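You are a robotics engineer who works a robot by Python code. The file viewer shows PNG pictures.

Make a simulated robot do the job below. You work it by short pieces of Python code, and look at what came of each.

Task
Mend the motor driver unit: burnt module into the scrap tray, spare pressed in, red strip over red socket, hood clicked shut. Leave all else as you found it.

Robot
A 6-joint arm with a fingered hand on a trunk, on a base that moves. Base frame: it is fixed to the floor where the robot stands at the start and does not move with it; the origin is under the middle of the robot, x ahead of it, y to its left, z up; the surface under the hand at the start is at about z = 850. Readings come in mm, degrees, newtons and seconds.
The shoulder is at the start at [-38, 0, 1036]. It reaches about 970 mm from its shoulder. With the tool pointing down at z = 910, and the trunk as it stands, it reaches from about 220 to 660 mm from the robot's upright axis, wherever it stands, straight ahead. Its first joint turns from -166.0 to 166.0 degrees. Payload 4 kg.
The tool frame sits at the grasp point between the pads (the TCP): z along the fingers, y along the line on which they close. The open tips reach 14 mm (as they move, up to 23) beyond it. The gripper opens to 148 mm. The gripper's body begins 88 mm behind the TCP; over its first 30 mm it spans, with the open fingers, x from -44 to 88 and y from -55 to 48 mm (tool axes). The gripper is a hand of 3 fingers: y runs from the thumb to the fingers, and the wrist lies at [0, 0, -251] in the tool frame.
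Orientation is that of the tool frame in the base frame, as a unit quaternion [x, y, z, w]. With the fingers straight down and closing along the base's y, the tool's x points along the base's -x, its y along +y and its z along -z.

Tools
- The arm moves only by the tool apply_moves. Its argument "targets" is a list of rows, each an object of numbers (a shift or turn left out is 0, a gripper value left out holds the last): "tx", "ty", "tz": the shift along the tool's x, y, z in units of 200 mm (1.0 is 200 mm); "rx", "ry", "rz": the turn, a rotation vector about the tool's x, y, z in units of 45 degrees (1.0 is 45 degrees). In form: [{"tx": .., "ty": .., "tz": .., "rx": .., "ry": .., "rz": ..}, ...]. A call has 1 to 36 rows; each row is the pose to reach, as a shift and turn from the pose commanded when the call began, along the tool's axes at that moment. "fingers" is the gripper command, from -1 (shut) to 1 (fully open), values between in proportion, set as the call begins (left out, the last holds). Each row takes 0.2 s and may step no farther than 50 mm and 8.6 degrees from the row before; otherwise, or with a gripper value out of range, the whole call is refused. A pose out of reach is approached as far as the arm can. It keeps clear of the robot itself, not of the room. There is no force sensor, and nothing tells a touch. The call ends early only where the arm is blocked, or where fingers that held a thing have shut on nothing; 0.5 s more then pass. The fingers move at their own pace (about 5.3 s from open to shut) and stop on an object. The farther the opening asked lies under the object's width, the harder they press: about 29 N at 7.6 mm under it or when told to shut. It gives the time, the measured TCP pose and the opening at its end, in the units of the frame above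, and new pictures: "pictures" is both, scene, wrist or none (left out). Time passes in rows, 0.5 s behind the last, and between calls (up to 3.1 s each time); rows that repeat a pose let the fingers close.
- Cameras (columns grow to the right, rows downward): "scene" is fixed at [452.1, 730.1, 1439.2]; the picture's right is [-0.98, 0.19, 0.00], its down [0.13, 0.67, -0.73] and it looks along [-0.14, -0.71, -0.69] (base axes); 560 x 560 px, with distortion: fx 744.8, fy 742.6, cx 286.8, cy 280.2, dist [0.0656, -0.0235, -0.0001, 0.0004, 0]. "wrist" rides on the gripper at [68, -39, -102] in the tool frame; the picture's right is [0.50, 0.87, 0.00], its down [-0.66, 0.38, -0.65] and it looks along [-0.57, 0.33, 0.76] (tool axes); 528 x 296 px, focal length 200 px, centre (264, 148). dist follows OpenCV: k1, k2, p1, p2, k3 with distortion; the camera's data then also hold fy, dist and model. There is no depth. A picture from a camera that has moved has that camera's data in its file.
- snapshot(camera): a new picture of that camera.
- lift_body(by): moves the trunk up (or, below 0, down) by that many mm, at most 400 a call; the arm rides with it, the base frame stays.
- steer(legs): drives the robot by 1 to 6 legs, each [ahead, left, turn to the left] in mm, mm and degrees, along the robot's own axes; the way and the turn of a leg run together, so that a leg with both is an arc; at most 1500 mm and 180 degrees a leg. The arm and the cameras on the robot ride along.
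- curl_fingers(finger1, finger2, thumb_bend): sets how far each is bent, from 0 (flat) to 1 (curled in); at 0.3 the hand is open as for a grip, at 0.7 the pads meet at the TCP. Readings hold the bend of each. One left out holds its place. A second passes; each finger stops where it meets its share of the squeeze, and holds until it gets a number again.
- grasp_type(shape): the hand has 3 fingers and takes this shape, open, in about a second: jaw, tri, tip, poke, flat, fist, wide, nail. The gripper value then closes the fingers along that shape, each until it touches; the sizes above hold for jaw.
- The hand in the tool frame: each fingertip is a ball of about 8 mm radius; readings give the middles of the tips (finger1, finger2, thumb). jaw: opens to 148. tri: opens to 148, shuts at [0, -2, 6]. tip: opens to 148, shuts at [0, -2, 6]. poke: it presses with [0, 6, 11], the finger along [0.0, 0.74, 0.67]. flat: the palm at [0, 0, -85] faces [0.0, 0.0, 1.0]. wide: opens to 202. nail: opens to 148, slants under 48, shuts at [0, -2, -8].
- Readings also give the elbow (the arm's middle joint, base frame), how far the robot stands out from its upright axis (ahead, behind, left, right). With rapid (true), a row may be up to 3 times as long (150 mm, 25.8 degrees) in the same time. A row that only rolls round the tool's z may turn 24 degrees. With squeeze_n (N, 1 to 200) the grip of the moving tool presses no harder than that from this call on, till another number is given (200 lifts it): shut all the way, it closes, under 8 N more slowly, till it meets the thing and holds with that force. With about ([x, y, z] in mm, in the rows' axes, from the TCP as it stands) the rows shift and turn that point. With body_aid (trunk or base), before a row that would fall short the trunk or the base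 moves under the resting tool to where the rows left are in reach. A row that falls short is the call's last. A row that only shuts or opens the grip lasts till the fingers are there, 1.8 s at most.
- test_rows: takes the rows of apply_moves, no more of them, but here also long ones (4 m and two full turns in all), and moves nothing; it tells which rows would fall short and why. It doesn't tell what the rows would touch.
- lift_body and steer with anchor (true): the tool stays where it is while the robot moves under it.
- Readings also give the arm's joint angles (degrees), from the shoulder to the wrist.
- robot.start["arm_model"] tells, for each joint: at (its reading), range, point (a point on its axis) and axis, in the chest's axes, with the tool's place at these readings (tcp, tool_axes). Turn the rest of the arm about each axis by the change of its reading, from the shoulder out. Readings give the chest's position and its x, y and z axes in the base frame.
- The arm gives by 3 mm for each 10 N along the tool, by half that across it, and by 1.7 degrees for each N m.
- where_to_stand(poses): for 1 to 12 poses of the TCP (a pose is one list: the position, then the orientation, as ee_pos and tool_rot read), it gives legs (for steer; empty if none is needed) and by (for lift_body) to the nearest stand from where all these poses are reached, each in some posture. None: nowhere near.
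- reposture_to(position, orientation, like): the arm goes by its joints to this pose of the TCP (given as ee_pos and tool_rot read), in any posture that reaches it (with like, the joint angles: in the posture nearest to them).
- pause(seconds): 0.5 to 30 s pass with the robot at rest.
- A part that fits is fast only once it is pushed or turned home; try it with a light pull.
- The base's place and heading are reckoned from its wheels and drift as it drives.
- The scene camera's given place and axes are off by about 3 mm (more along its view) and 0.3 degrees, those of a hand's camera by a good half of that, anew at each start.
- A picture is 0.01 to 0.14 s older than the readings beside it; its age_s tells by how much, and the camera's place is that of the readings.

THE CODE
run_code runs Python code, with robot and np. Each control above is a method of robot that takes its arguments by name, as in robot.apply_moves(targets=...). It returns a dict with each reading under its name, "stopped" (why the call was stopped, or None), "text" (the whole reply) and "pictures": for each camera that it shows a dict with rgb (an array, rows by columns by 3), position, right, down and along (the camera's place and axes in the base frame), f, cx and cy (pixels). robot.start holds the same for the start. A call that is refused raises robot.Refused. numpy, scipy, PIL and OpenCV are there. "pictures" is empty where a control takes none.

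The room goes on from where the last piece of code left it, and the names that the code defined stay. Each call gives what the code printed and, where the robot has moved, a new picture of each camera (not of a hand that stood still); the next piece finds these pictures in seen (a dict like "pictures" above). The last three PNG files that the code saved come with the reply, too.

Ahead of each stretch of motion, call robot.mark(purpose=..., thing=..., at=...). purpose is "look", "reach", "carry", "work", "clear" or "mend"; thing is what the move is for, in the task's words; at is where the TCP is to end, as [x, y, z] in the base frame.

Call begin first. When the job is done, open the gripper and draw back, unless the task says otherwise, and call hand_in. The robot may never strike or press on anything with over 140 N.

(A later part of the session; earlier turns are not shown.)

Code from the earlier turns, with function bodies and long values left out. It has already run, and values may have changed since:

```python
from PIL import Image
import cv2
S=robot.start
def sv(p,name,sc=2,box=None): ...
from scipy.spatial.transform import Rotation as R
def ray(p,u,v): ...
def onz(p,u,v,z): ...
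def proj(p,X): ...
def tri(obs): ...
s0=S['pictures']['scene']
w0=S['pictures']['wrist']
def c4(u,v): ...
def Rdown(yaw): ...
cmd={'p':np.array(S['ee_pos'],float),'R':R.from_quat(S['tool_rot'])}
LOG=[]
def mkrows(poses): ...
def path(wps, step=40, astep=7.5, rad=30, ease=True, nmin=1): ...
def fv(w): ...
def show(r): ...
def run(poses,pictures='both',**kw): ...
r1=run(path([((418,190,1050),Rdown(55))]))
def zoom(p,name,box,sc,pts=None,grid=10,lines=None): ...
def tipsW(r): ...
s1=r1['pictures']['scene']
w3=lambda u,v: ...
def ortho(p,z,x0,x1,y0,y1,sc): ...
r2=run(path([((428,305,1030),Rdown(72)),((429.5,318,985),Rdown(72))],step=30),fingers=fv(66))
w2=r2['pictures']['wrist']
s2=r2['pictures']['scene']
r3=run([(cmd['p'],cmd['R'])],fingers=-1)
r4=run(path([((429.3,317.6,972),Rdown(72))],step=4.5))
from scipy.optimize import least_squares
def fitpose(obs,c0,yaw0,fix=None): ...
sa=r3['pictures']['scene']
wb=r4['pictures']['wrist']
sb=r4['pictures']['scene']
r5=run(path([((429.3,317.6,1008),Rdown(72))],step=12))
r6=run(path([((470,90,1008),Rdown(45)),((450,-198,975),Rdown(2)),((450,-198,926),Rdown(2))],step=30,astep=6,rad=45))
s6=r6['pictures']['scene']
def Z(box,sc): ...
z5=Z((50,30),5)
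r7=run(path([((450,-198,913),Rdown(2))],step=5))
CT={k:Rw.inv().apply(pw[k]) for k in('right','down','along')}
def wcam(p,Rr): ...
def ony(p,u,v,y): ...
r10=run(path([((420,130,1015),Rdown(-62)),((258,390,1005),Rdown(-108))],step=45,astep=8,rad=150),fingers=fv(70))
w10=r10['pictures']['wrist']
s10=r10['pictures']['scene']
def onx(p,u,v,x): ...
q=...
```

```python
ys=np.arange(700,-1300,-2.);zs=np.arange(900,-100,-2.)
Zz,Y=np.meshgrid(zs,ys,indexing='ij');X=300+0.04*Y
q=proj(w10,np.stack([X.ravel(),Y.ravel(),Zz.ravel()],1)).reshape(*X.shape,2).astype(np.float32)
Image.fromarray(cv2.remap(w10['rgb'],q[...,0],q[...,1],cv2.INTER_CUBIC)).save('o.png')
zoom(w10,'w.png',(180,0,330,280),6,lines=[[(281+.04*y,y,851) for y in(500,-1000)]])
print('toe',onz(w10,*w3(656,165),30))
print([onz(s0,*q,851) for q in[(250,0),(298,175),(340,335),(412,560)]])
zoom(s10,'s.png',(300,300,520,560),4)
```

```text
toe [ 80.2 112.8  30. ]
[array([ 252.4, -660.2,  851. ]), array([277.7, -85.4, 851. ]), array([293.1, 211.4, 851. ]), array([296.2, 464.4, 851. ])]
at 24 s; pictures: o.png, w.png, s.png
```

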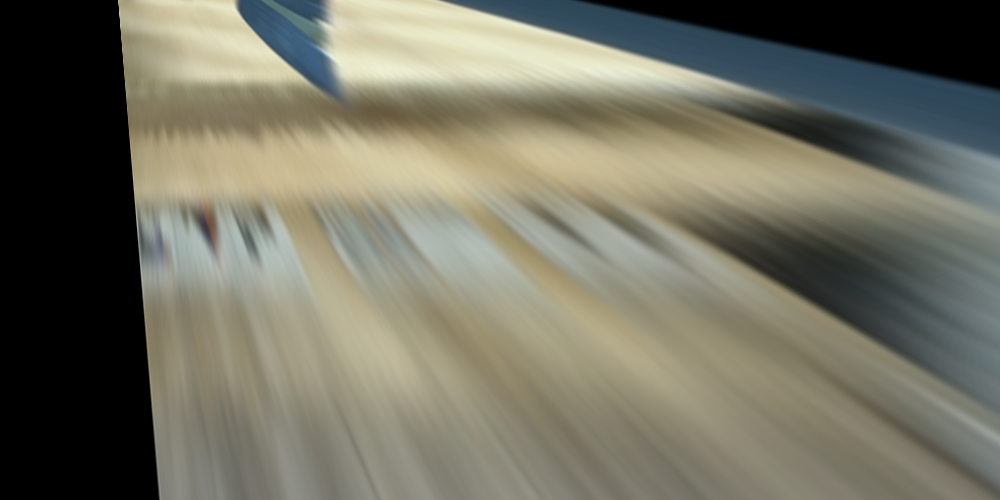

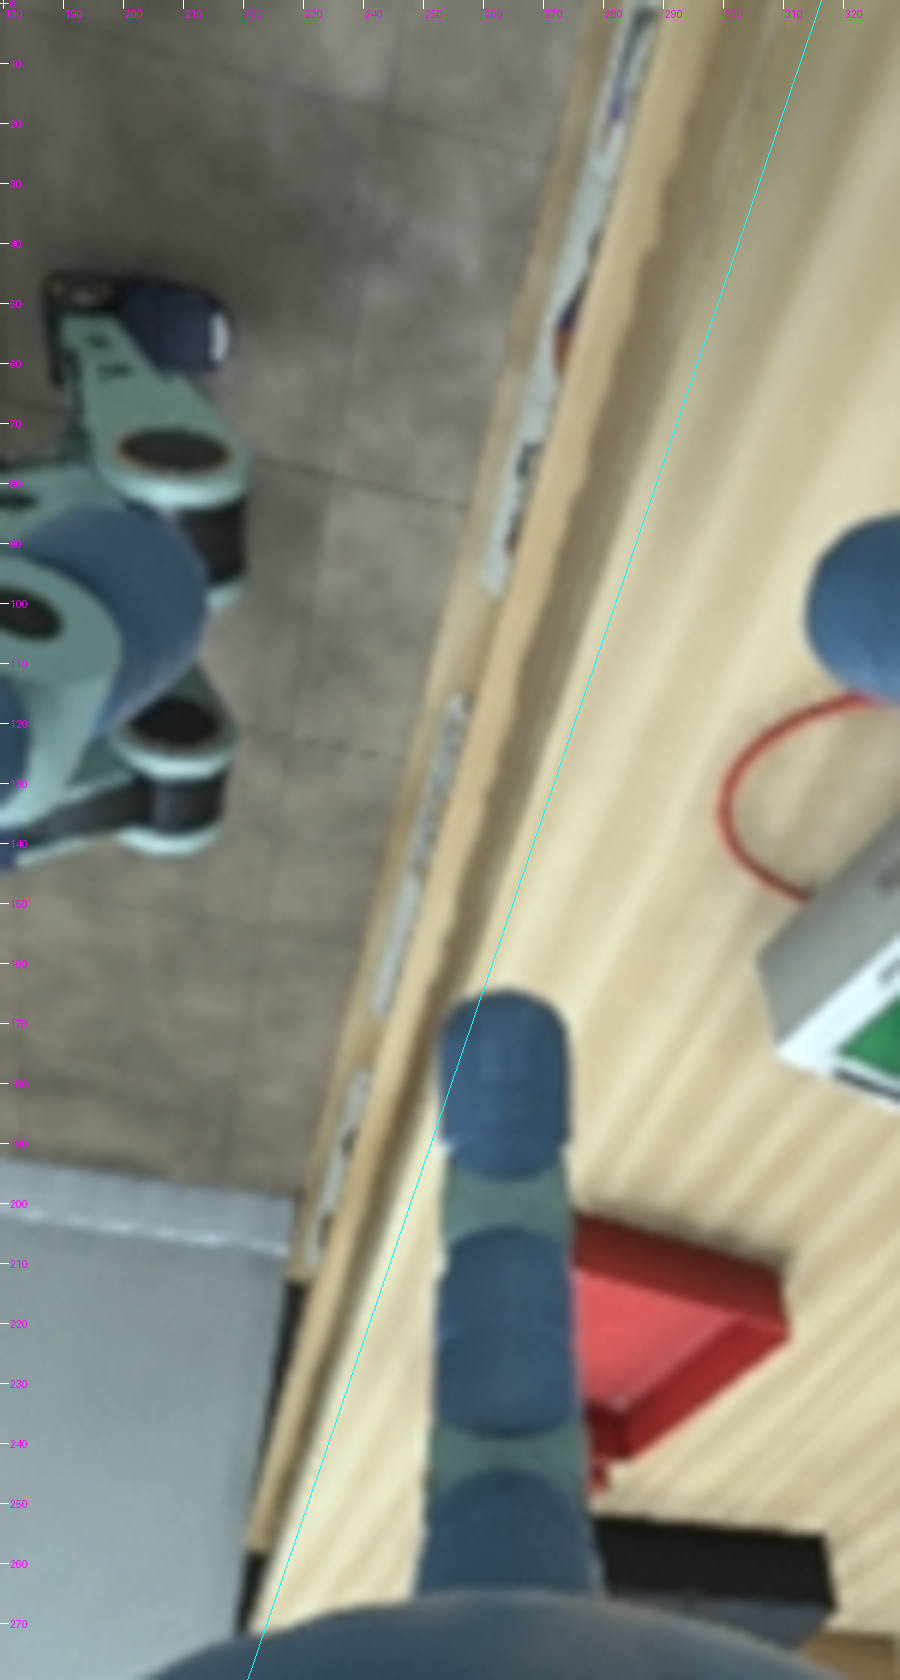

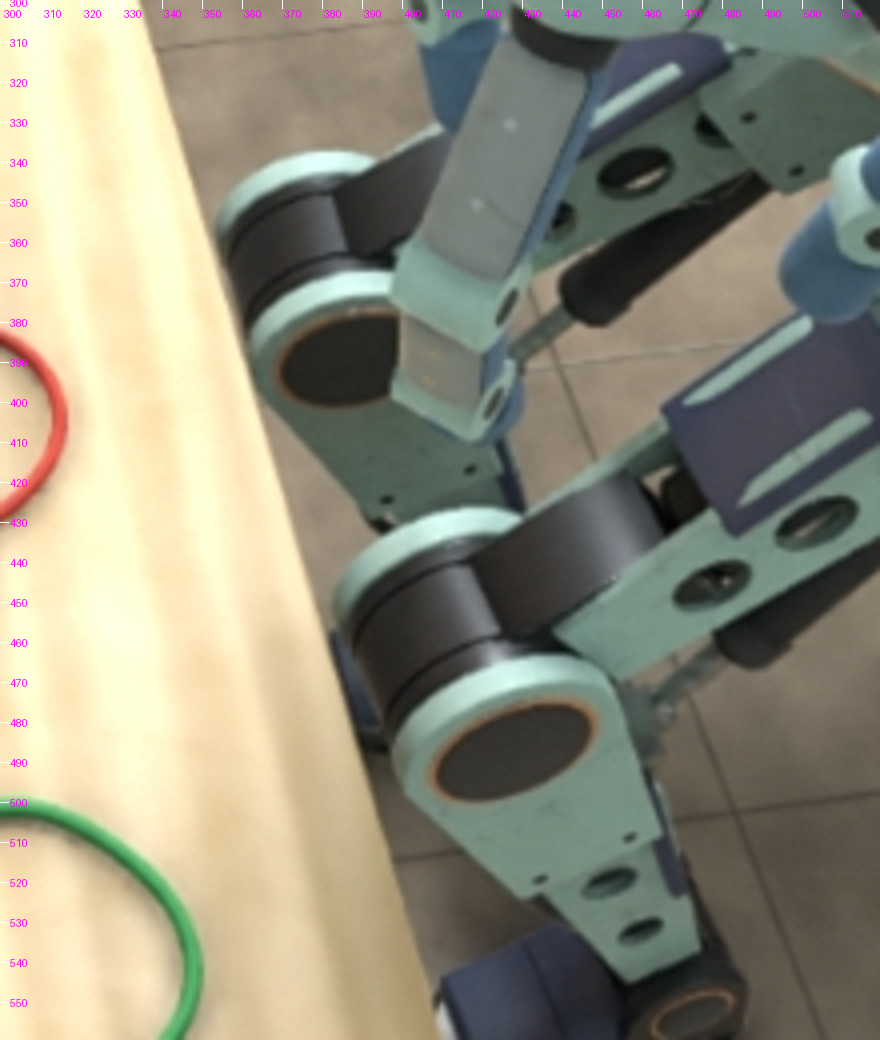

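```python
r11=robot.lift_body(by=80,anchor=True)
print(r11['text'])
cmd['p']=np.array(r11['ee_pos']);cmd['R']=R.from_quat(r11['tool_rot'])
for dx,dy in[(60,-150),(80,-150),(100,-150),(120,-150),(140,-150)]:
    print(dx,dy,[robot.test_rows(targets=mkrows([((772-dx,-218-dy,z),Rdown(-74))]))['text'].split('\n')[0][:90] for z in(885,925)])
```

```text
time: 25.6
ee_pos: [258.7, 388.3, 1006.4]
tool_rot: [0.81, 0.587, 0.0, 0.001]
gripper_width: 70.0
shape: jaw
bend: [0.51, 0.51, 0.51]
fingertips: [[37.6, 22.2, 5.6], [-37.4, 21.2, 7.1], [0.0, -43.4, 5.9]]
joint angles: [-56.0, 19.7, 0.0, 104.0, -8.7, 52.2, 79.1]
elbow: [113.6, 134.4, 1438.2]
trunk travel left (down, up): [-267.0, 50.0]
robot x, y, heading: [2.4, 3.2, 0.1]
stands out: [322.0, 284.0, 495.0, 260.0]
chest position: [-57.7, -0.3, 1118.2]
chest axes: [[0.99, 0.0, -0.1412], [0.0, 1.0, 0.0], [0.1412, 0.0, 0.99]]
60 -150 ['would fall short: row 1 (row 1: the arm is stretched; short by 27.0 mm and 1.0 degrees; th', 'would fall short: row 1 (row 1: the arm is stretched; short by 29.0 mm and 1.0 degrees; th']
80 -150 ['every row is in reach', 'every row is in reach']
100 -150 ['every row is in reach', 'every row is in reach']
120 -150 ['every row is in reach', 'every row is in reach']
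140 -150 ['every row is in reach', 'every row is in reach']
at 26 s; pictures: scene, wrist
```

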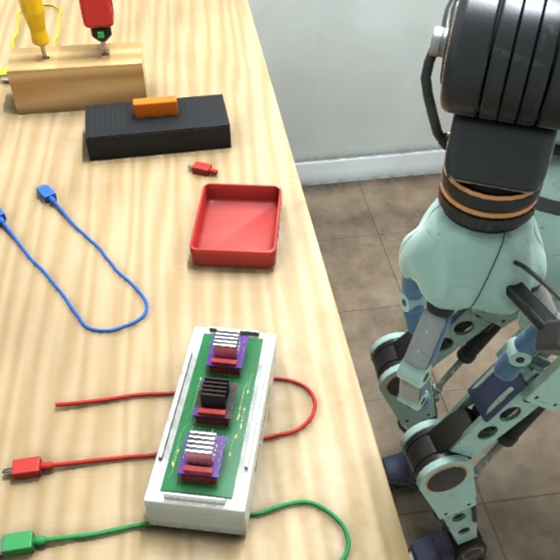

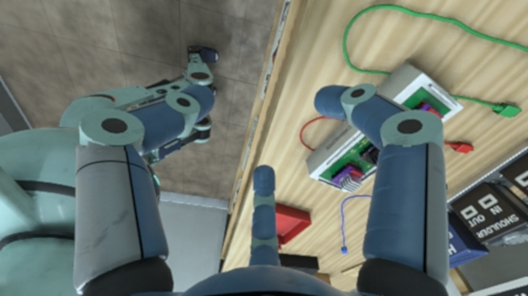

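```python
r12=robot.steer(legs=[[120,-110,0]])
print(r12['text'])
cmd['p']=np.array(r12['ee_pos']);cmd['R']=R.from_quat(r12['tool_rot'])
```

```text
time: 27.6
ee_pos: [378.2, 278.8, 1005.9]
tool_rot: [0.81, 0.587, 0.0, 0.001]
gripper_width: 70.0
shape: jaw
bend: [0.51, 0.51, 0.51]
fingertips: [[37.6, 22.2, 5.6], [-37.4, 21.2, 7.1], [0.0, -43.4, 5.9]]
joint angles: [-56.0, 19.7, 0.0, 103.9, -8.7, 52.3, 79.1]
elbow: [231.2, 23.8, 1437.2]
trunk travel left (down, up): [-266.0, 51.0]
robot x, y, heading: [120.5, -109.1, 0.2]
stands out: [322.0, 284.0, 495.0, 260.0]
chest position: [63.0, -110.6, 1120.2]
chest axes: [[0.9899, -0.0004, -0.1416], [0.0004, 1.0, 0.0002], [0.1416, -0.0003, 0.9899]]
at 28 s; pictures: scene, wrist
```

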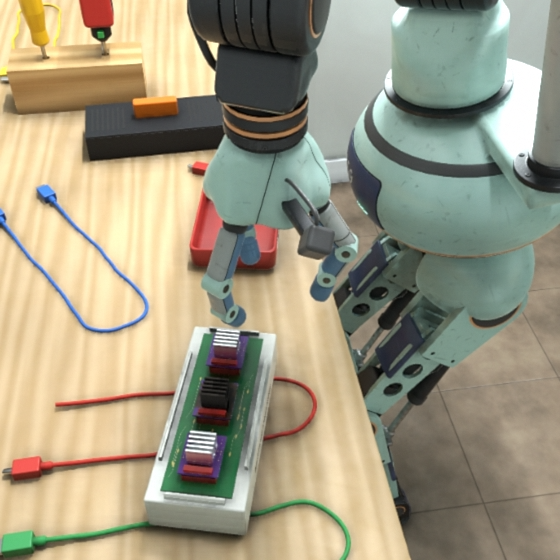

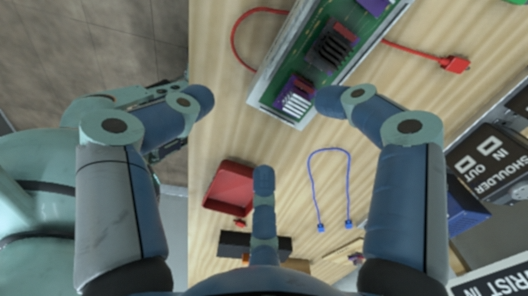

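```python
w12=seen['wrist'];s12=seen['scene']
zoom(w12,'w.png',(240,0,400,140),8)
zoom(s12,'s.png',(170,320,260,490),9)
print({k:v for k,v in w12.items() if k!='rgb'})
```

```text
{'position': array([ 362.1,  355. , 1106.3]), 'right': array([ 1. ,  0.2, -0. ]), 'down': array([ 0.2, -0.7,  0.7]), 'along': array([ 0.1, -0.6, -0.8]), 'f': 200.2, 'cx': 264.0, 'cy': 148.0, 'age_s': 0.081}
at 28 s; pictures: w.png, s.png
```

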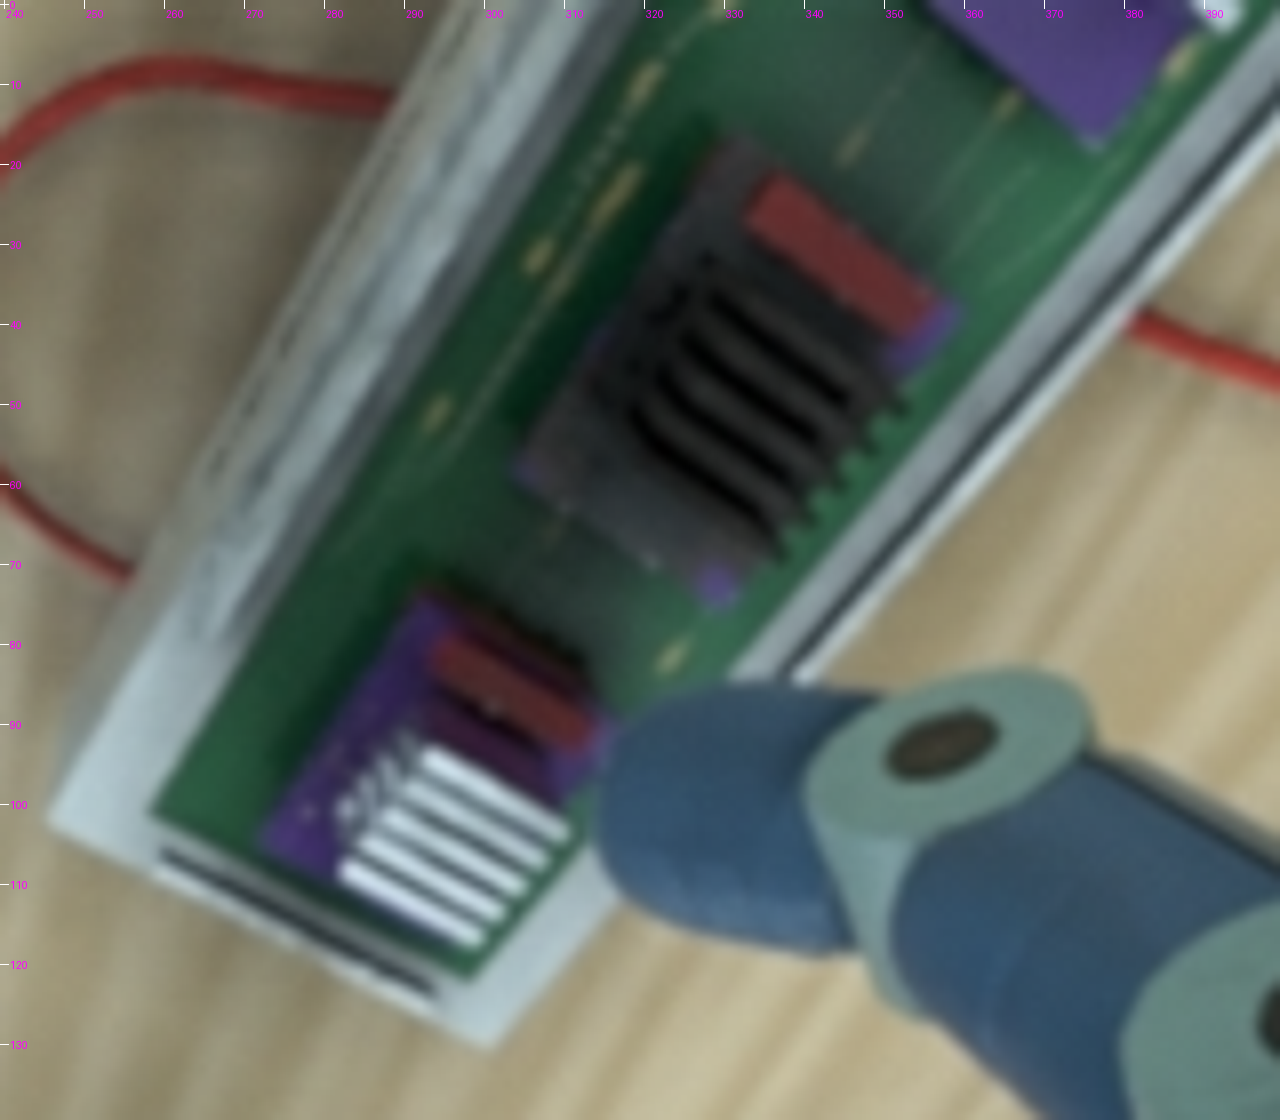

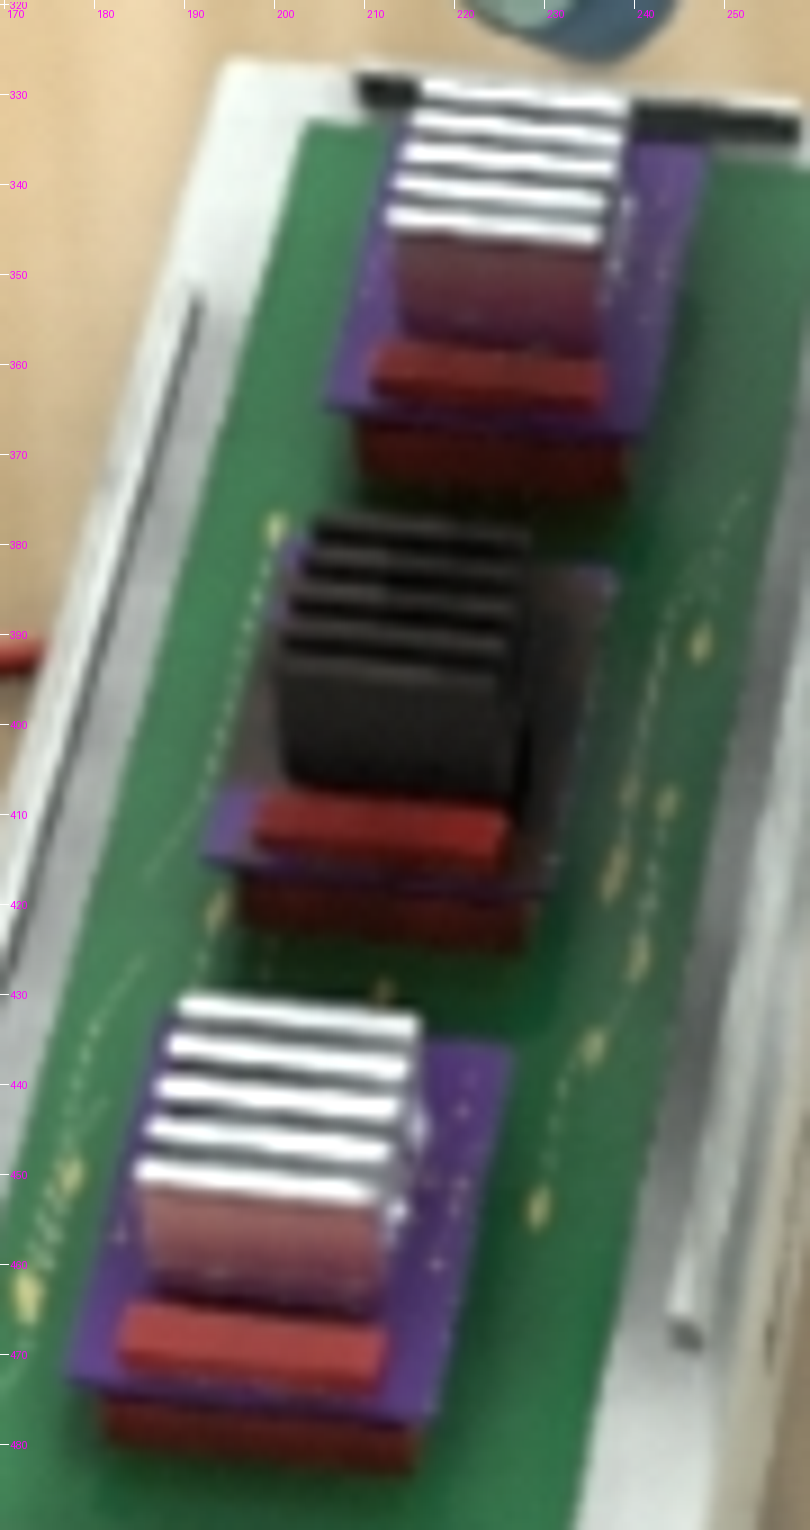

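```python
zw=Z((240,0),8);zs=Z((170,320),9)
for n,a_,b_ in[('hsA near-left(+y,-x)',(430,743),(599,245)),('hsA(+y,+x)',(574,826),(386,224)),('hsA(-y,-x)',(337,877),(629,96)),('hsA(-y,+x)',(478,951),(421,78)),
 ('pcbA(-y,-x)',(258,838),(712,142)),('pcbB(-y,-x)',(510,472),(617,570)),('pcbB(+y,+x)',(964,312),(200,850)),('pcbB(+y,-x)',(735,130),(553,885)),('pcbB(-y,+x)',(724,614),(281,538)),
 ('base(-y,+x)',(490,1053),(227,57)),('green(-y,+x)',(470,985),(307,121))]:
    print(n,tri([(w12,*zw(*a_)),(s12,*zs(*b_))]))
for z in(923,926):
  print([onz(s12,*zs(*q),z) for q in[(134,1182),(378,1205),(419,1012),(182,994)]])
  print([onz(s12,*zs(*q),z) for q in[(270,671),(496,692),(530,527),(311,509)]])
```

```text
hsA near-left(+y,-x) (array([409.1, 275.2, 925.8]), [2.1, 2.1])
hsA(+y,+x) (array([430.2, 267.7, 925. ]), [2.0, 2.0])
hsA(-y,-x) (array([403. , 254.5, 924.8]), [2.1, 2.1])
hsA(-y,+x) (array([424.3, 247.1, 924.1]), [1.8, 1.8])
pcbA(-y,-x) (array([393.9, 251.5, 912.6]), [2.3, 2.3])
pcbB(-y,-x) (array([412.2, 302.9, 908.5]), [1.7, 1.7])
pcbB(+y,+x) (array([456.5, 329. , 907.7]), [2.0, 2.0])
pcbB(+y,-x) (array([423.7, 340.1, 909. ]), [1.7, 1.7])
pcbB(-y,+x) (array([444.8, 291.3, 906.7]), [2.0, 2.0])
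base(-y,+x) (array([443.6, 209.1, 891.2]), [2.0, 2.0])
green(-y,+x) (array([435.7, 222.3, 893. ]), [2.2, 2.2])
[array([467.3, 374.3, 923. ]), array([446., 381., 923.]), array([439.9, 361.1, 923. ]), array([461.1, 354.9, 923. ])]
[array([449.2, 319.1, 923. ]), array([428.1, 325.8, 923. ]), array([422.2, 306.3, 923. ]), array([443.1, 299.9, 923. ])]
[array([467.2, 376.4, 926. ]), array([446.1, 383. , 926. ]), array([440. , 363.2, 926. ]), array([461., 357., 926.])]
[array([449.2, 321.5, 926. ]), array([428.3, 328.2, 926. ]), array([422.4, 308.7, 926. ]), array([443.1, 302.4, 926. ])]
at 28 s; pictures: none, as the robot has not moved
```

```python
r13=run(path([((438,310,985),Rdown(-108)),((443,312,952),Rdown(-108))],step=28),fingers=fv(68))
zoom(r13['pictures']['wrist'],'w.png',(170,0,370,170),7);zoom(r13['pictures']['scene'],'s.png',(110,280,330,560),4)
```

```text
t 28.9 stopped None pos [444.1, 312.2, 951.5] cmd [443. 312. 952.] roterr [-0.2  0.  -0.1] w 67.2 bend [0.52, 0.52, 0.52] tips [[35.9, 20.5, 4.9], [-35.8, 20.6, 5.8], [0.1, -42.1, 6.6]] j [-51.6, 32.2, 0.0, 91.5, -8.3, 51.7, 74.6] base [120.8, -109.3, 0.2]
at 29 s; pictures: scene, wrist, w.png, s.png
```

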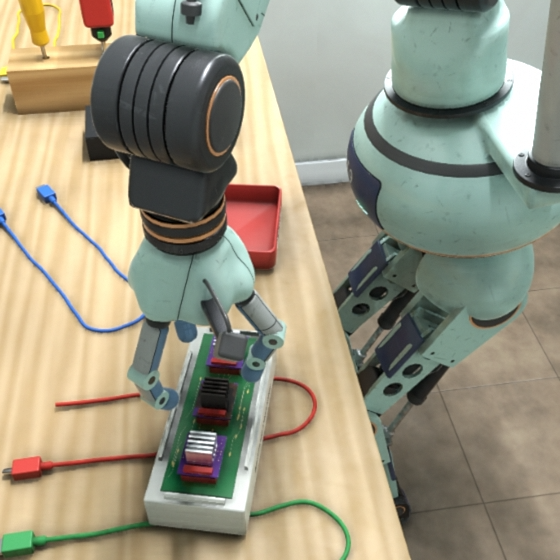

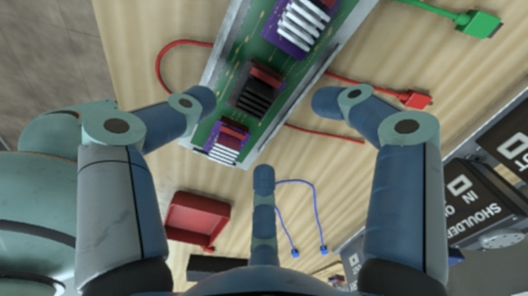

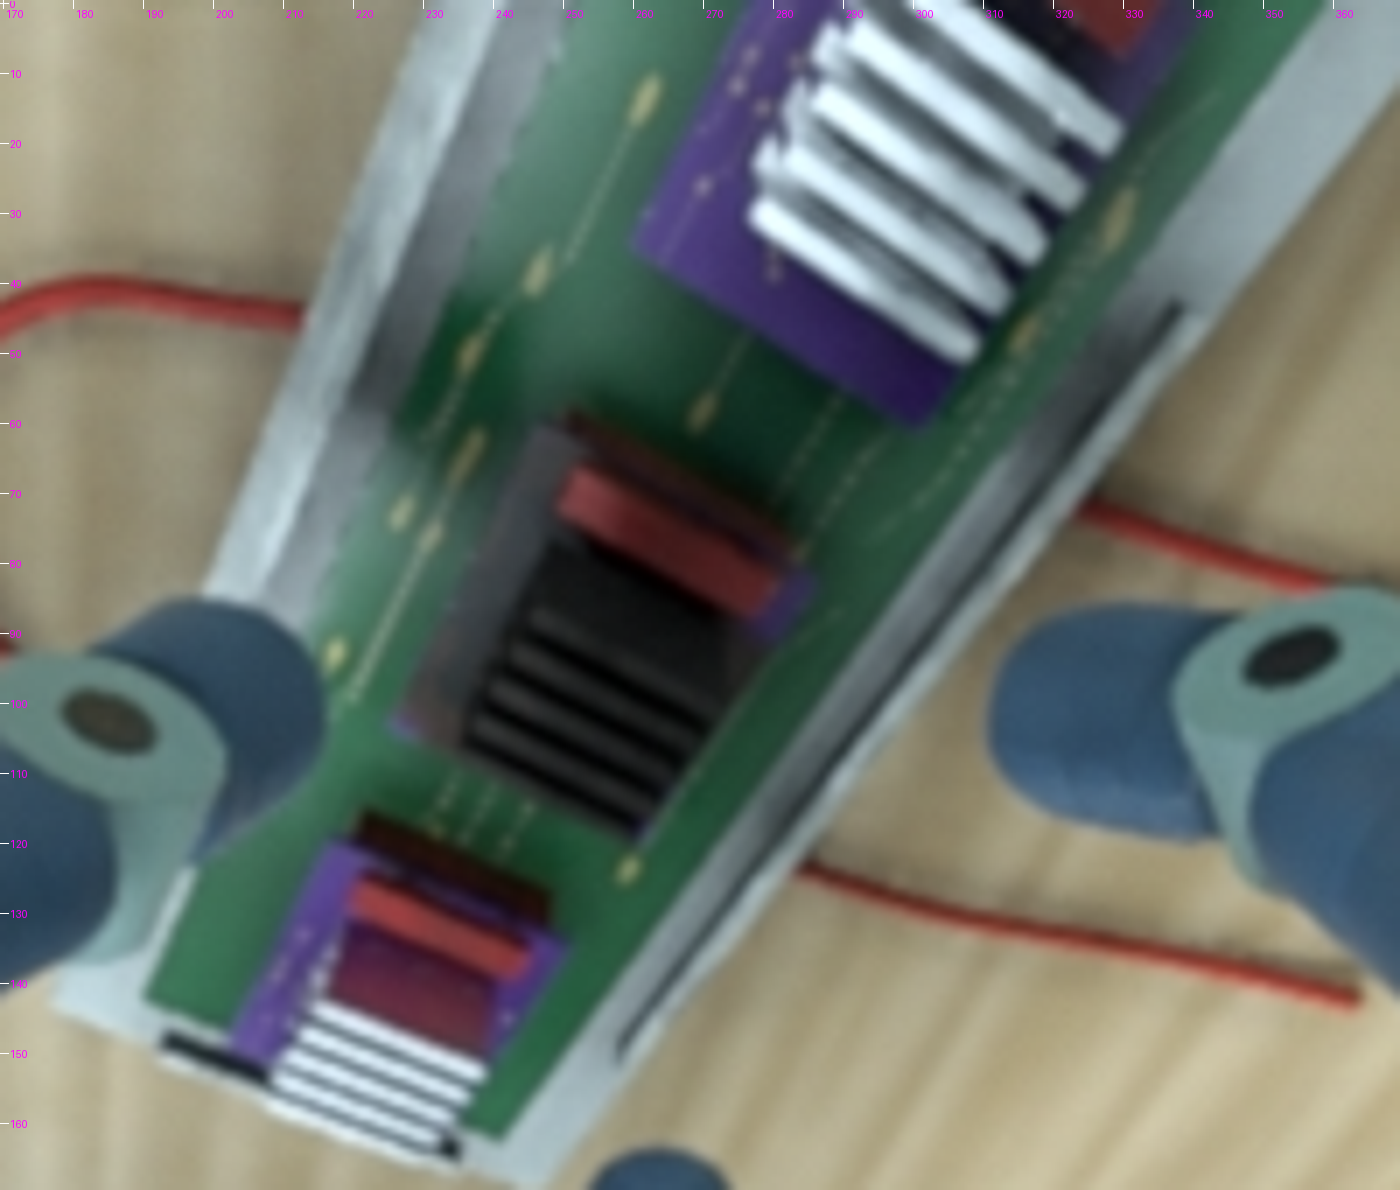

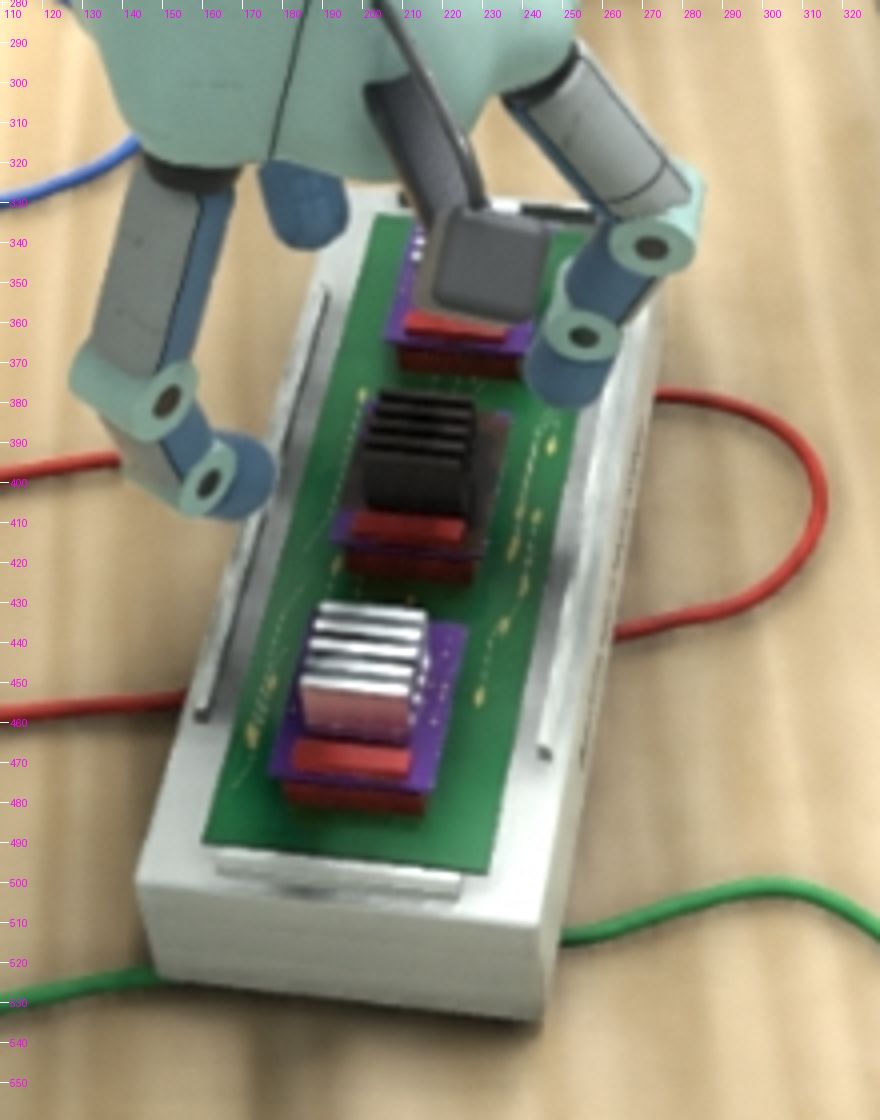

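```python
w13=r13['pictures']['wrist'];s13=r13['pictures']['scene']
z13=Z((170,0),7)
# feature: (kind, module k, su, sv)
def feat(f,g):
    kind,k,su,sv_=f
    pitch,pa,pb,ha,hb,hh,ba,bb,bz,ga,gb,gz=g
    if kind=='p':return np.array([su*pa,k*pitch+sv_*pb,0])
    if kind=='h':return np.array([su*ha,k*pitch+sv_*hb,hh])
    if kind=='b':return np.array([su*ba,sv_*bb,bz])
    if kind=='g':return np.array([su*ga,sv_*gb,gz])
z6=Z((130,300),6)
OB={'s':[(('h',-1,-1,1),zs(599,245)),(('h',-1,1,1),zs(386,224)),(('h',-1,-1,-1),zs(629,96)),(('h',-1,1,-1),zs(421,78)),
 (('h',1,1,1),zs(134,1182)),(('h',1,-1,1),zs(378,1205)),(('h',1,-1,-1),zs(419,1014)),(('h',1,1,-1),zs(182,994)),
 (('h',0,1,1),zs(270,671)),(('h',0,-1,1),zs(496,692)),(('h',0,-1,-1),zs(530,523)),(('h',0,1,-1),zs(311,505)),
 (('p',-1,-1,-1),zs(712,140)),(('p',-1,1,1),zs(324,400)),(('p',-1,-1,1),zs(648,430)),(('p',0,-1,-1),zs(617,570)),(('p',0,1,1),zs(199,853)),(('p',0,-1,1),zs(551,886)),(('p',0,1,-1),zs(281,538)),
 (('p',1,-1,-1),zs(516,1046)),(('p',1,1,1),zs(65,1374)),(('p',1,-1,1),zs(439,1414)),
 (('b',0,1,-1),zs(227,57)),(('b',0,1,1),z6(82,1196)),(('b',0,-1,1),z6(686,1270)),(('b',0,-1,-1),z6(879,203)),
 (('g',0,1,-1),zs(307,121)),(('g',0,1,1),z6(181,1143)),(('g',0,-1,1),z6(612,1192)),(('g',0,-1,-1),z6(799,234))],
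'w12':[(('h',-1,-1,1),zw(430,743)),(('h',-1,1,1),zw(574,826)),(('h',-1,-1,-1),zw(337,877)),(('h',-1,1,-1),zw(478,951)),(('p',-1,-1,-1),zw(258,838)),(('p',0,-1,-1),zw(510,475)),(('p',0,1,1),zw(964,312)),(('p',0,-1,1),zw(735,130)),(('p',0,1,-1),zw(724,614)),(('p',1,1,-1),zw(1096,154)),(('b',0,1,-1),zw(490,1053)),(('b',0,-1,-1),zw(44,822)),(('g',0,1,-1),zw(470,985)),(('g',0,-1,-1),zw(148,812))],
'w13':[(('p',1,-1,-1),z13(630,246)),(('p',1,1,-1),z13(921,433)),(('p',0,-1,-1),z13(389,727)),(('p',0,1,1),z13(820,580)),(('p',0,-1,1),z13(538,424)),(('p',-1,-1,1),z13(329,841)),(('p',-1,1,1),z13(570,945)),(('p',-1,-1,-1),z13(224,1052)),
 (('h',1,-1,-1),z13(748,220)),(('h',1,1,-1),z13(967,368)),(('h',1,1,1),z13(1128,130)),(('h',-1,-1,1),z13(318,999)),(('h',-1,1,1),z13(488,1070)),(('b',0,-1,-1),z13(50,1003)),(('g',0,-1,-1),z13(142,998)),(('g',0,1,-1),z13(501,1142))]}
PIC={'s':s12,'w12':w12,'w13':w13}
g0=np.array([57,17,20,11,11,17,41,97,-16,29,86,-15.])
def U(x,yaw0=-18): return x[:3],R.from_euler('z',yaw0,degrees=True)*R.from_rotvec(np.radians(x[3:6]))
def bundle():
    keys=list(OB)
    def f(x):
        g=x[:12];c=x[12:16];res=[]
        for i,k in enumerate(keys):
            d=x[16+6*i:22+6*i];p=PIC[k]
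            Rr=R.from_euler('z',c[3],degrees=True)
            X=c[:3]+Rr.apply([feat(o[0],g) for o in OB[k]])
            X=p['position']+R.from_rotvec(np.radians(d[3:])).apply(X-p['position'])+d[:3]
            res.append(((proj(p,X)-np.array([o[1] for o in OB[k]]))/.4).ravel())
            res.append(d/(np.r_[4,4,4,.3,.3,.3] if k=='s' else np.r_[1,1,1,.2,.2,.2]))
        return np.concatenate(res)
    s=least_squares(f,np.r_[g0,433,315,908,-18,np.zeros(6*len(keys))])
    return s
s=bundle();G=s.x[:12];print(G,s.x[12:16],s.x[16:].reshape(-1,6),np.sqrt(np.mean(s.fun**2)),np.abs(s.fun).max())
def pnp(p,ob,x0,yaw0=-18,tilt=None,model=None):
    M=np.array([feat(o[0],G) if isinstance(o[0][0],str) else o[0] for o in ob],float);uv=np.array([o[1] for o in ob])
    def f(x):
        c,Rr=U(x,yaw0);r=((proj(p,c+Rr.apply(M))-uv)/.4).ravel()
        return np.r_[r,x[3:5]/tilt] if tilt else r
    s=least_squares(f,np.r_[x0,0,0,0]);return s.x,round(float(np.sqrt(np.mean(s.fun**2))*.4),2)
for k in OB: print(k,pnp(PIC[k],OB[k],(433,315,908),tilt=.3))
x,_=pnp(w13,OB['w13'],(433,315,908),tilt=.3)
def intool(r,X): return R.from_quat(r['tool_rot']).inv().apply(np.array(X)-np.array(r['ee_pos']))
print(intool(r13,x[:3]),intool(r13,w13['position']),CT['position'])
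```

```text
[ 57.9  17.1  19.9  11.2  10.2  17.6  41.4  97.  -14.3  29.7  87.7 -13.3] [435.  317.2 904.2 -18.3] [[-1.2 -1.2 -0.8 -0.3 -0.   0.2]
 [-0.6 -0.4 -0.1 -0.2  0.1 -0.1]
 [ 0.7  0.5  0.2  0.1  0.  -0. ]] 0.7100968349896571 1.91488401882971
s (array([435.7, 312.8, 905.8,  -0.3,  -0.1,  -0. ]), 0.27)
w12 (array([434.1, 316.1, 904.1,  -0.2,  -0.1,  -0.4]), 0.3)
w13 (array([435.5, 317.9, 904.2,   0.1,   0.2,  -0.3]), 0.31)
[  2.9 -10.   47.3] [  67.8  -39.2 -100.8] [  65.   -40.7 -100.4]
at 29 s; pictures: none, as the robot has not moved
```

```python
np.set_printoptions(precision=2,suppress=True,linewidth=170)
Rc0=np.array([w0['right'],w0['down'],w0['along']]).T
Mt=R.from_quat([0,1,0,0]).inv().as_matrix()@Rc0
for r in [S]+LOG:
    if 'wrist' in r['pictures']:
        p=r['pictures']['wrist'];Rr=R.from_matrix(np.array([p['right'],p['down'],p['along']]).T@Mt.T)
        print(r['ee_pos'],p['position']-Rr.apply([68,-39.3,-101.5]),intool(r,p['position']),np.degrees((Rr*R.from_quat([0,1,0,0]).inv()).as_euler('xyz')))
```

```text
[387.7, -72.9, 1022.8] [ 387.7  -73.  1022.6] [  68.   -39.4 -101.3] [-0.  0.  0.]
[416.8, 191.0, 1049.5] [ 417.5   191.71 1050.02] [  66.87  -39.34 -102.17] [-0.21 -0.13 54.81]
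[428.1, 318.0, 983.9] [427.48 317.2  984.96] [  68.67  -38.94 -102.76] [-0.1   0.22 71.94]
[427.8, 318.3, 948.9] [428.11 317.27 949.13] [  68.58  -39.86 -101.96] [-0.18  0.21 72.01]
[429.4, 317.2, 971.1] [428.16 317.27 971.06] [  67.97  -38.19 -101.66] [-0.03  0.27 71.92]
[429.6, 317.3, 1008.9] [ 428.47  316.54 1007.68] [  68.69  -38.49 -100.52] [-0.15  0.19 71.93]
[451.4, -197.5, 924.4] [ 452.43 -198.67  924.7 ] [  66.68  -40.31 -102.1 ] [-0.29  0.34  2.1 ]
[449.0, -198.4, 913.2] [ 451.77 -199.82  911.8 ] [  64.98  -40.66 -100.35] [-0.4   0.19  2.14]
[450.8, -197.8, 912.0] [ 450.14 -197.98  911.09] [  68.04  -39.45 -101.  ] [-0.23  0.47  2.18]
[455.9, -198.6, 1009.2] [ 455.58 -198.33 1008.25] [  68.4   -38.93 -100.6 ] [ -0.08  -0.   -14.06]
[258.6, 388.3, 1006.9] [ 257.92  388.61 1006.92] [  67.93  -40.13 -101.59] [   0.17   -0.08 -108.14]
[444.1, 312.2, 951.5] [444.24 312.38 950.51] [  67.78  -39.2  -100.81] [  -0.04    0.05 -108.06]
at 29 s; pictures: none, as the robot has not moved
```

```python
def cap(p,u,v,rad):
    im=p['rgb'].astype(float)[...,1]
    sc=4
    for it in range(2):
        u0,v0=int(round(u))-rad,int(round(v))-rad
        a_=cv2.resize(im[v0:v0+2*rad+1,u0:u0+2*rad+1],None,fx=sc,fy=sc,interpolation=cv2.INTER_CUBIC)
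        c=a_.shape[0]//2;k=2*sc
        sub=a_[c-k:c+k,c-k:c+k];iy,ix=np.unravel_index(sub.argmin(),sub.shape);lo=sub.min();hi=np.percentile(a_,70)
        n,lab=cv2.connectedComponents((a_<lo+.4*(hi-lo)).astype(np.uint8));m=lab==lab[c-k+iy,c-k+ix]
        hull=cv2.convexHull(np.argwhere(m)[:,::-1].astype(np.int32));M=cv2.moments(hull)
        u=u0+(M['m10']/M['m00']+.5)/sc-.5;v=v0+(M['m01']/M['m00']+.5)/sc-.5
    return u,v
# (reading, picture, state, finger az, joint, side, u,v)
CAPS=[]
def addc(r,p,st,L):
    for az,j,side,u,v in L:
        w='dist' not in p
        q=cap(p,u,v,(18 if j==0 else 12) if w else 6)
        if np.hypot(q[0]-u,q[1]-v)<2.6: CAPS.append((r,p,st(az) if callable(st) else st,az,j,side,q))
        else: print('skip',st,az,j,(u,v),q)
addc(S,w0,'148',[(-90,0,1,103,125),(-90,1,1,115,72),(30,0,-1,427,125),(30,1,-1,412,73)])
addc(S,s0,'148',[(150,0,-1,156.5,48),(150,1,-1,150,79),(30,0,1,258.5,39.5),(30,1,1,269.5,68.5)])
addc(r1,s1,'148',[(-90,0,-1,130,124),(-90,1,-1,123,152),(30,0,1,273.5,118),(30,1,1,283.5,144)])
addc(r12,w12,'70',[(-90,0,1,114,125),(-90,1,1,183,102),(30,0,-1,409,126),(30,1,-1,358,93)])
addc(r12,s12,'70',[(30,0,-1,222,288),(30,1,-1,225,309),(-90,0,1,347,255),(-90,1,1,326,281)])
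addc(r13,w13,'67',[(-90,0,1,115,125),(-90,1,1,185,102.5),(30,0,-1,406,127),(30,1,-1,354,93.5)])
addc(r13,s13,'67',[(30,0,-1,*c4(167,400)),(30,1,-1,*c4(208,483)),(-90,0,1,*c4(651,247)),(-90,1,1,*c4(583,336))])
addc(r2,w2,'t60',[(-90,0,1,116,125),(-90,1,1,186,103)])
addc(r2,s2,'t60',[(-90,0,-1,132,300),(-90,1,-1,156,328)])
stc=lambda az:'c%d'%az
addc(r4,wb,stc,[(-90,0,1,157,130),(-90,1,1,220,118),(30,0,-1,339,143),(30,1,-1,295,123)])
addc(r3,sa,stc,[(-90,0,-1,*c4(175,232)),(-90,1,-1,*c4(290,324))])
addc(r4,sb,stc,[(-90,0,-1,*c4(158,153)),(-90,1,-1,*c4(276,248))])
z4=Z((110,250),4)
addc(r5,r5['pictures']['scene'],stc,[(-90,0,-1,*z4(135,139)),(-90,1,-1,*z4(258,242))])
addc(r6,s6,stc,[(30,0,1,*z5(630,233)),(30,1,1,*z5(583,327))])
addc(r7,r7['pictures']['scene'],stc,[(30,0,1,*z5(636,269)),(30,1,1,*z5(589,362))])
states=sorted({c[2] for c in CAPS});rs=[]
for c in CAPS:
    if 'dist' in c[1] and not any(c[0] is q for q in rs): rs.append(c[0])
def tcam(d=np.zeros(6)):
    M=R.from_rotvec(np.radians(d[3:])).as_matrix()@Mt
    return dict(position=np.array([68,-39.3,-101.5])+d[:3],right=M[:,0],down=M[:,1],along=M[:,2],f=200.2,cx=263.5,cy=147.5)
def scam(d):
    c={k:v for k,v in s0.items() if k!='rgb'};Rr=R.from_rotvec(np.radians(d[3:]))
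    for k in('right','down','along'):c[k]=Rr.apply(c[k])
    c['position']=c['position']+d[:3];return c
def fcal(x):
    dw,ds,t=x[:6],x[6:12],x[12:14];st=x[14:14+4*len(states)].reshape(-1,2,2);dr=x[14+4*len(states):].reshape(-1,3)
    tc,sc_=tcam(dw),scam(ds);res=[]
    for r,p,s_,az,j,side,uv in CAPS:
        rr,z=st[states.index(s_),j];X=R.from_euler('z',az,degrees=True).apply([rr,side*t[j],z])
        if 'dist' in p:
            i=[r is q for q in rs].index(True)
            res.append((proj(sc_,np.array(r['ee_pos'])+dr[i]+R.from_quat(r['tool_rot']).apply(X))[0]-uv)/.4)
        else: res.append((proj(tc,X)[0]-uv)/.5)
    res+= [dw/np.r_[1.7,1.7,1.7,.17,.17,.17],ds/np.r_[3,4,4,.3,.3,.3]]+[dr[i]/(np.array([4,4,.8]) if q['time']>26 else .8) for i,q in enumerate(rs)]
    return np.concatenate(res)
sC=least_squares(fcal,np.r_[np.zeros(12),10,9,np.tile([60,-40,45,-15],len(states)),np.zeros(3*len(rs))],loss='soft_l1')
sd=np.sqrt(np.diag(np.linalg.inv(sC.jac.T@sC.jac)))
print(sC.x[:14],sd[:14]);print(states,sC.x[14:14+4*len(states)].reshape(-1,4));print(sC.x[14+4*len(states):].reshape(-1,3));print(np.sqrt(np.mean(sC.fun**2)),np.abs(sC.fun).max())
```

```text
skip 148 150 1 (150, 79) (153.1712962962963, 78.80833333333334)
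skip 70 30 0 (222, 288) (225.654276578737, 288.4973021582734)
skip 70 30 1 (225, 309) (224.96818996415772, 305.7202807646356)
[-0.24  0.23 -0.11  0.06 -0.04 -0.03  4.79  3.52 -0.61 -0.03  0.29 -0.4   8.71  7.88] [0.5  0.42 1.62 0.15 0.16 0.11 1.86 1.88 2.73 0.14 0.14 0.12 0.41 0.42]
['148', '67', '70', 'c-90', 'c30', 't60'] [[ 66.3  -47.12  78.31 -15.37]
 [ 62.4  -44.86  53.59 -14.24]
 [ 63.37 -45.47  49.72 -14.46]
 [ 51.41 -40.2   30.29 -13.56]
 [ 39.47 -40.5   23.46 -11.15]
 [ 63.14 -45.23  47.95 -14.78]]
[[-1.14 -0.27  0.96]
 [ 0.61  0.04 -0.14]
 [ 1.3   1.2  -0.06]
 [-0.34 -0.1   0.03]
 [ 0.37 -0.58  0.57]
 [ 0.31 -0.03  0.02]
 [-0.59 -0.16  0.12]
 [-0.68  0.38 -0.47]
 [-0.34  0.29 -0.52]
 [ 1.04  0.1  -0.18]]
4.042505280717446 24.491661837654306
at 29 s; pictures: none, as the robot has not moved
```

```python
for c,e in zip(CAPS,sC.fun[:2*len(CAPS)].reshape(-1,2)): print(c[0]['time'],'s' if 'dist' in c[1] else 'w',c[2:6],np.array(c[6]),e)
zoom(s12,'s.png',(190,200,380,340),6)
```

```text
0.0 w ('148', -90, 0, 1) [103.16 124.73] [-2.12 -0.17]
0.0 w ('148', -90, 1, 1) [115.15  71.99] [0.65 0.93]
0.0 w ('148', 30, 0, -1) [427.19 125.07] [-3.78 -0.01]
0.0 w ('148', 30, 1, -1) [411.44  72.84] [ 1.3  -0.14]
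0.0 s ('148', 150, 0, -1) [158.97  48.25] [-0.23  0.05]
0.0 s ('148', 30, 0, 1) [257.16  40.06] [-0.59  0.26]
0.0 s ('148', 30, 1, 1) [267.8   68.59] [0.37 0.18]
2.4 s ('148', -90, 0, -1) [129.89 125.3 ] [-0.47 -0.63]
2.4 s ('148', -90, 1, -1) [123.28 152.53] [0.84 0.57]
2.4 s ('148', 30, 0, 1) [273.61 118.3 ] [-0.39  0.04]
2.4 s ('148', 30, 1, 1) [283.64 144.72] [ 0.49 -0.09]
27.6 w ('70', -90, 0, 1) [113.94 125.36] [1.79 0.22]
27.6 w ('70', -90, 1, 1) [183.03 101.94] [-1.34 -0.82]
27.6 w ('70', 30, 0, -1) [409.25 126.14] [ 6.59 -0.57]
27.6 w ('70', 30, 1, -1) [357.25  92.77] [-24.49  17.9 ]
27.6 s ('70', -90, 0, 1) [345.32 253.95] [-0.49 -0.29]
27.6 s ('70', -90, 1, 1) [326.07 280.06] [0.54 0.26]
28.9 w ('67', -90, 0, 1) [116.05 125.5 ] [5.85 0.26]
28.9 w ('67', -90, 1, 1) [185.16 102.72] [-21.55 -10.2 ]
28.9 w ('67', 30, 0, -1) [406.35 126.14] [ 4.1  -0.28]
28.9 w ('67', 30, 1, -1) [354.07  93.39] [-2.12  8.88]
28.9 s ('67', 30, 0, -1) [151.4  379.96] [-2.22  0.12]
28.9 s ('67', 30, 1, -1) [161.79 400.56] [ 1.1  -8.68]
28.9 s ('67', -90, 0, 1) [272.41 341.61] [-1.14  0.02]
28.9 s ('67', -90, 1, 1) [255.39 363.84] [16.14  2.16]
4.2 w ('t60', -90, 0, 1) [115.96 125.34] [0.02 0.01]
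4.2 w ('t60', -90, 1, 1) [185.99 103.42] [-0.33  0.19]
4.2 s ('t60', -90, 0, -1) [132.   300.45] [-0.06 -0.01]
4.2 s ('t60', -90, 1, -1) [155.8  328.01] [0.28 0.33]
10.5 w ('c-90', -90, 0, 1) [157.44 130.61] [ 0.35 -0.06]
10.5 w ('c-90', -90, 1, 1) [220.58 117.69] [-0.23  0.15]
10.5 w ('c30', 30, 0, -1) [338.46 143.31] [0.42 0.29]
10.5 w ('c30', 30, 1, -1) [295.21 122.92] [-2.1  -4.16]
8.1 s ('c-90', -90, 0, -1) [153.49 337.75] [-0.07  0.01]
8.1 s ('c-90', -90, 1, -1) [182.12 360.76] [ 0.22 -0.01]
10.5 s ('c-90', -90, 0, -1) [149.25 317.79] [-0.19 -0.03]
10.5 s ('c-90', -90, 1, -1) [178.75 341.82] [-0.03  0.17]
11.7 s ('c-90', -90, 0, -1) [143.31 284.36] [-0.26 -0.27]
11.7 s ('c-90', -90, 1, -1) [174.25 310.47] [-0.02  0.05]
16.1 s ('c30', 30, 0, 1) [175.39  76.29] [-0.89  0.49]
16.1 s ('c30', 30, 1, 1) [166.2   95.25] [ 0.41 -1.51]
17.2 s ('c30', 30, 0, 1) [176.76  83.52] [-0.28  0.56]
17.2 s ('c30', 30, 1, 1) [167.47 101.96] [ 1.25 -1.09]
at 29 s; pictures: s.png
```

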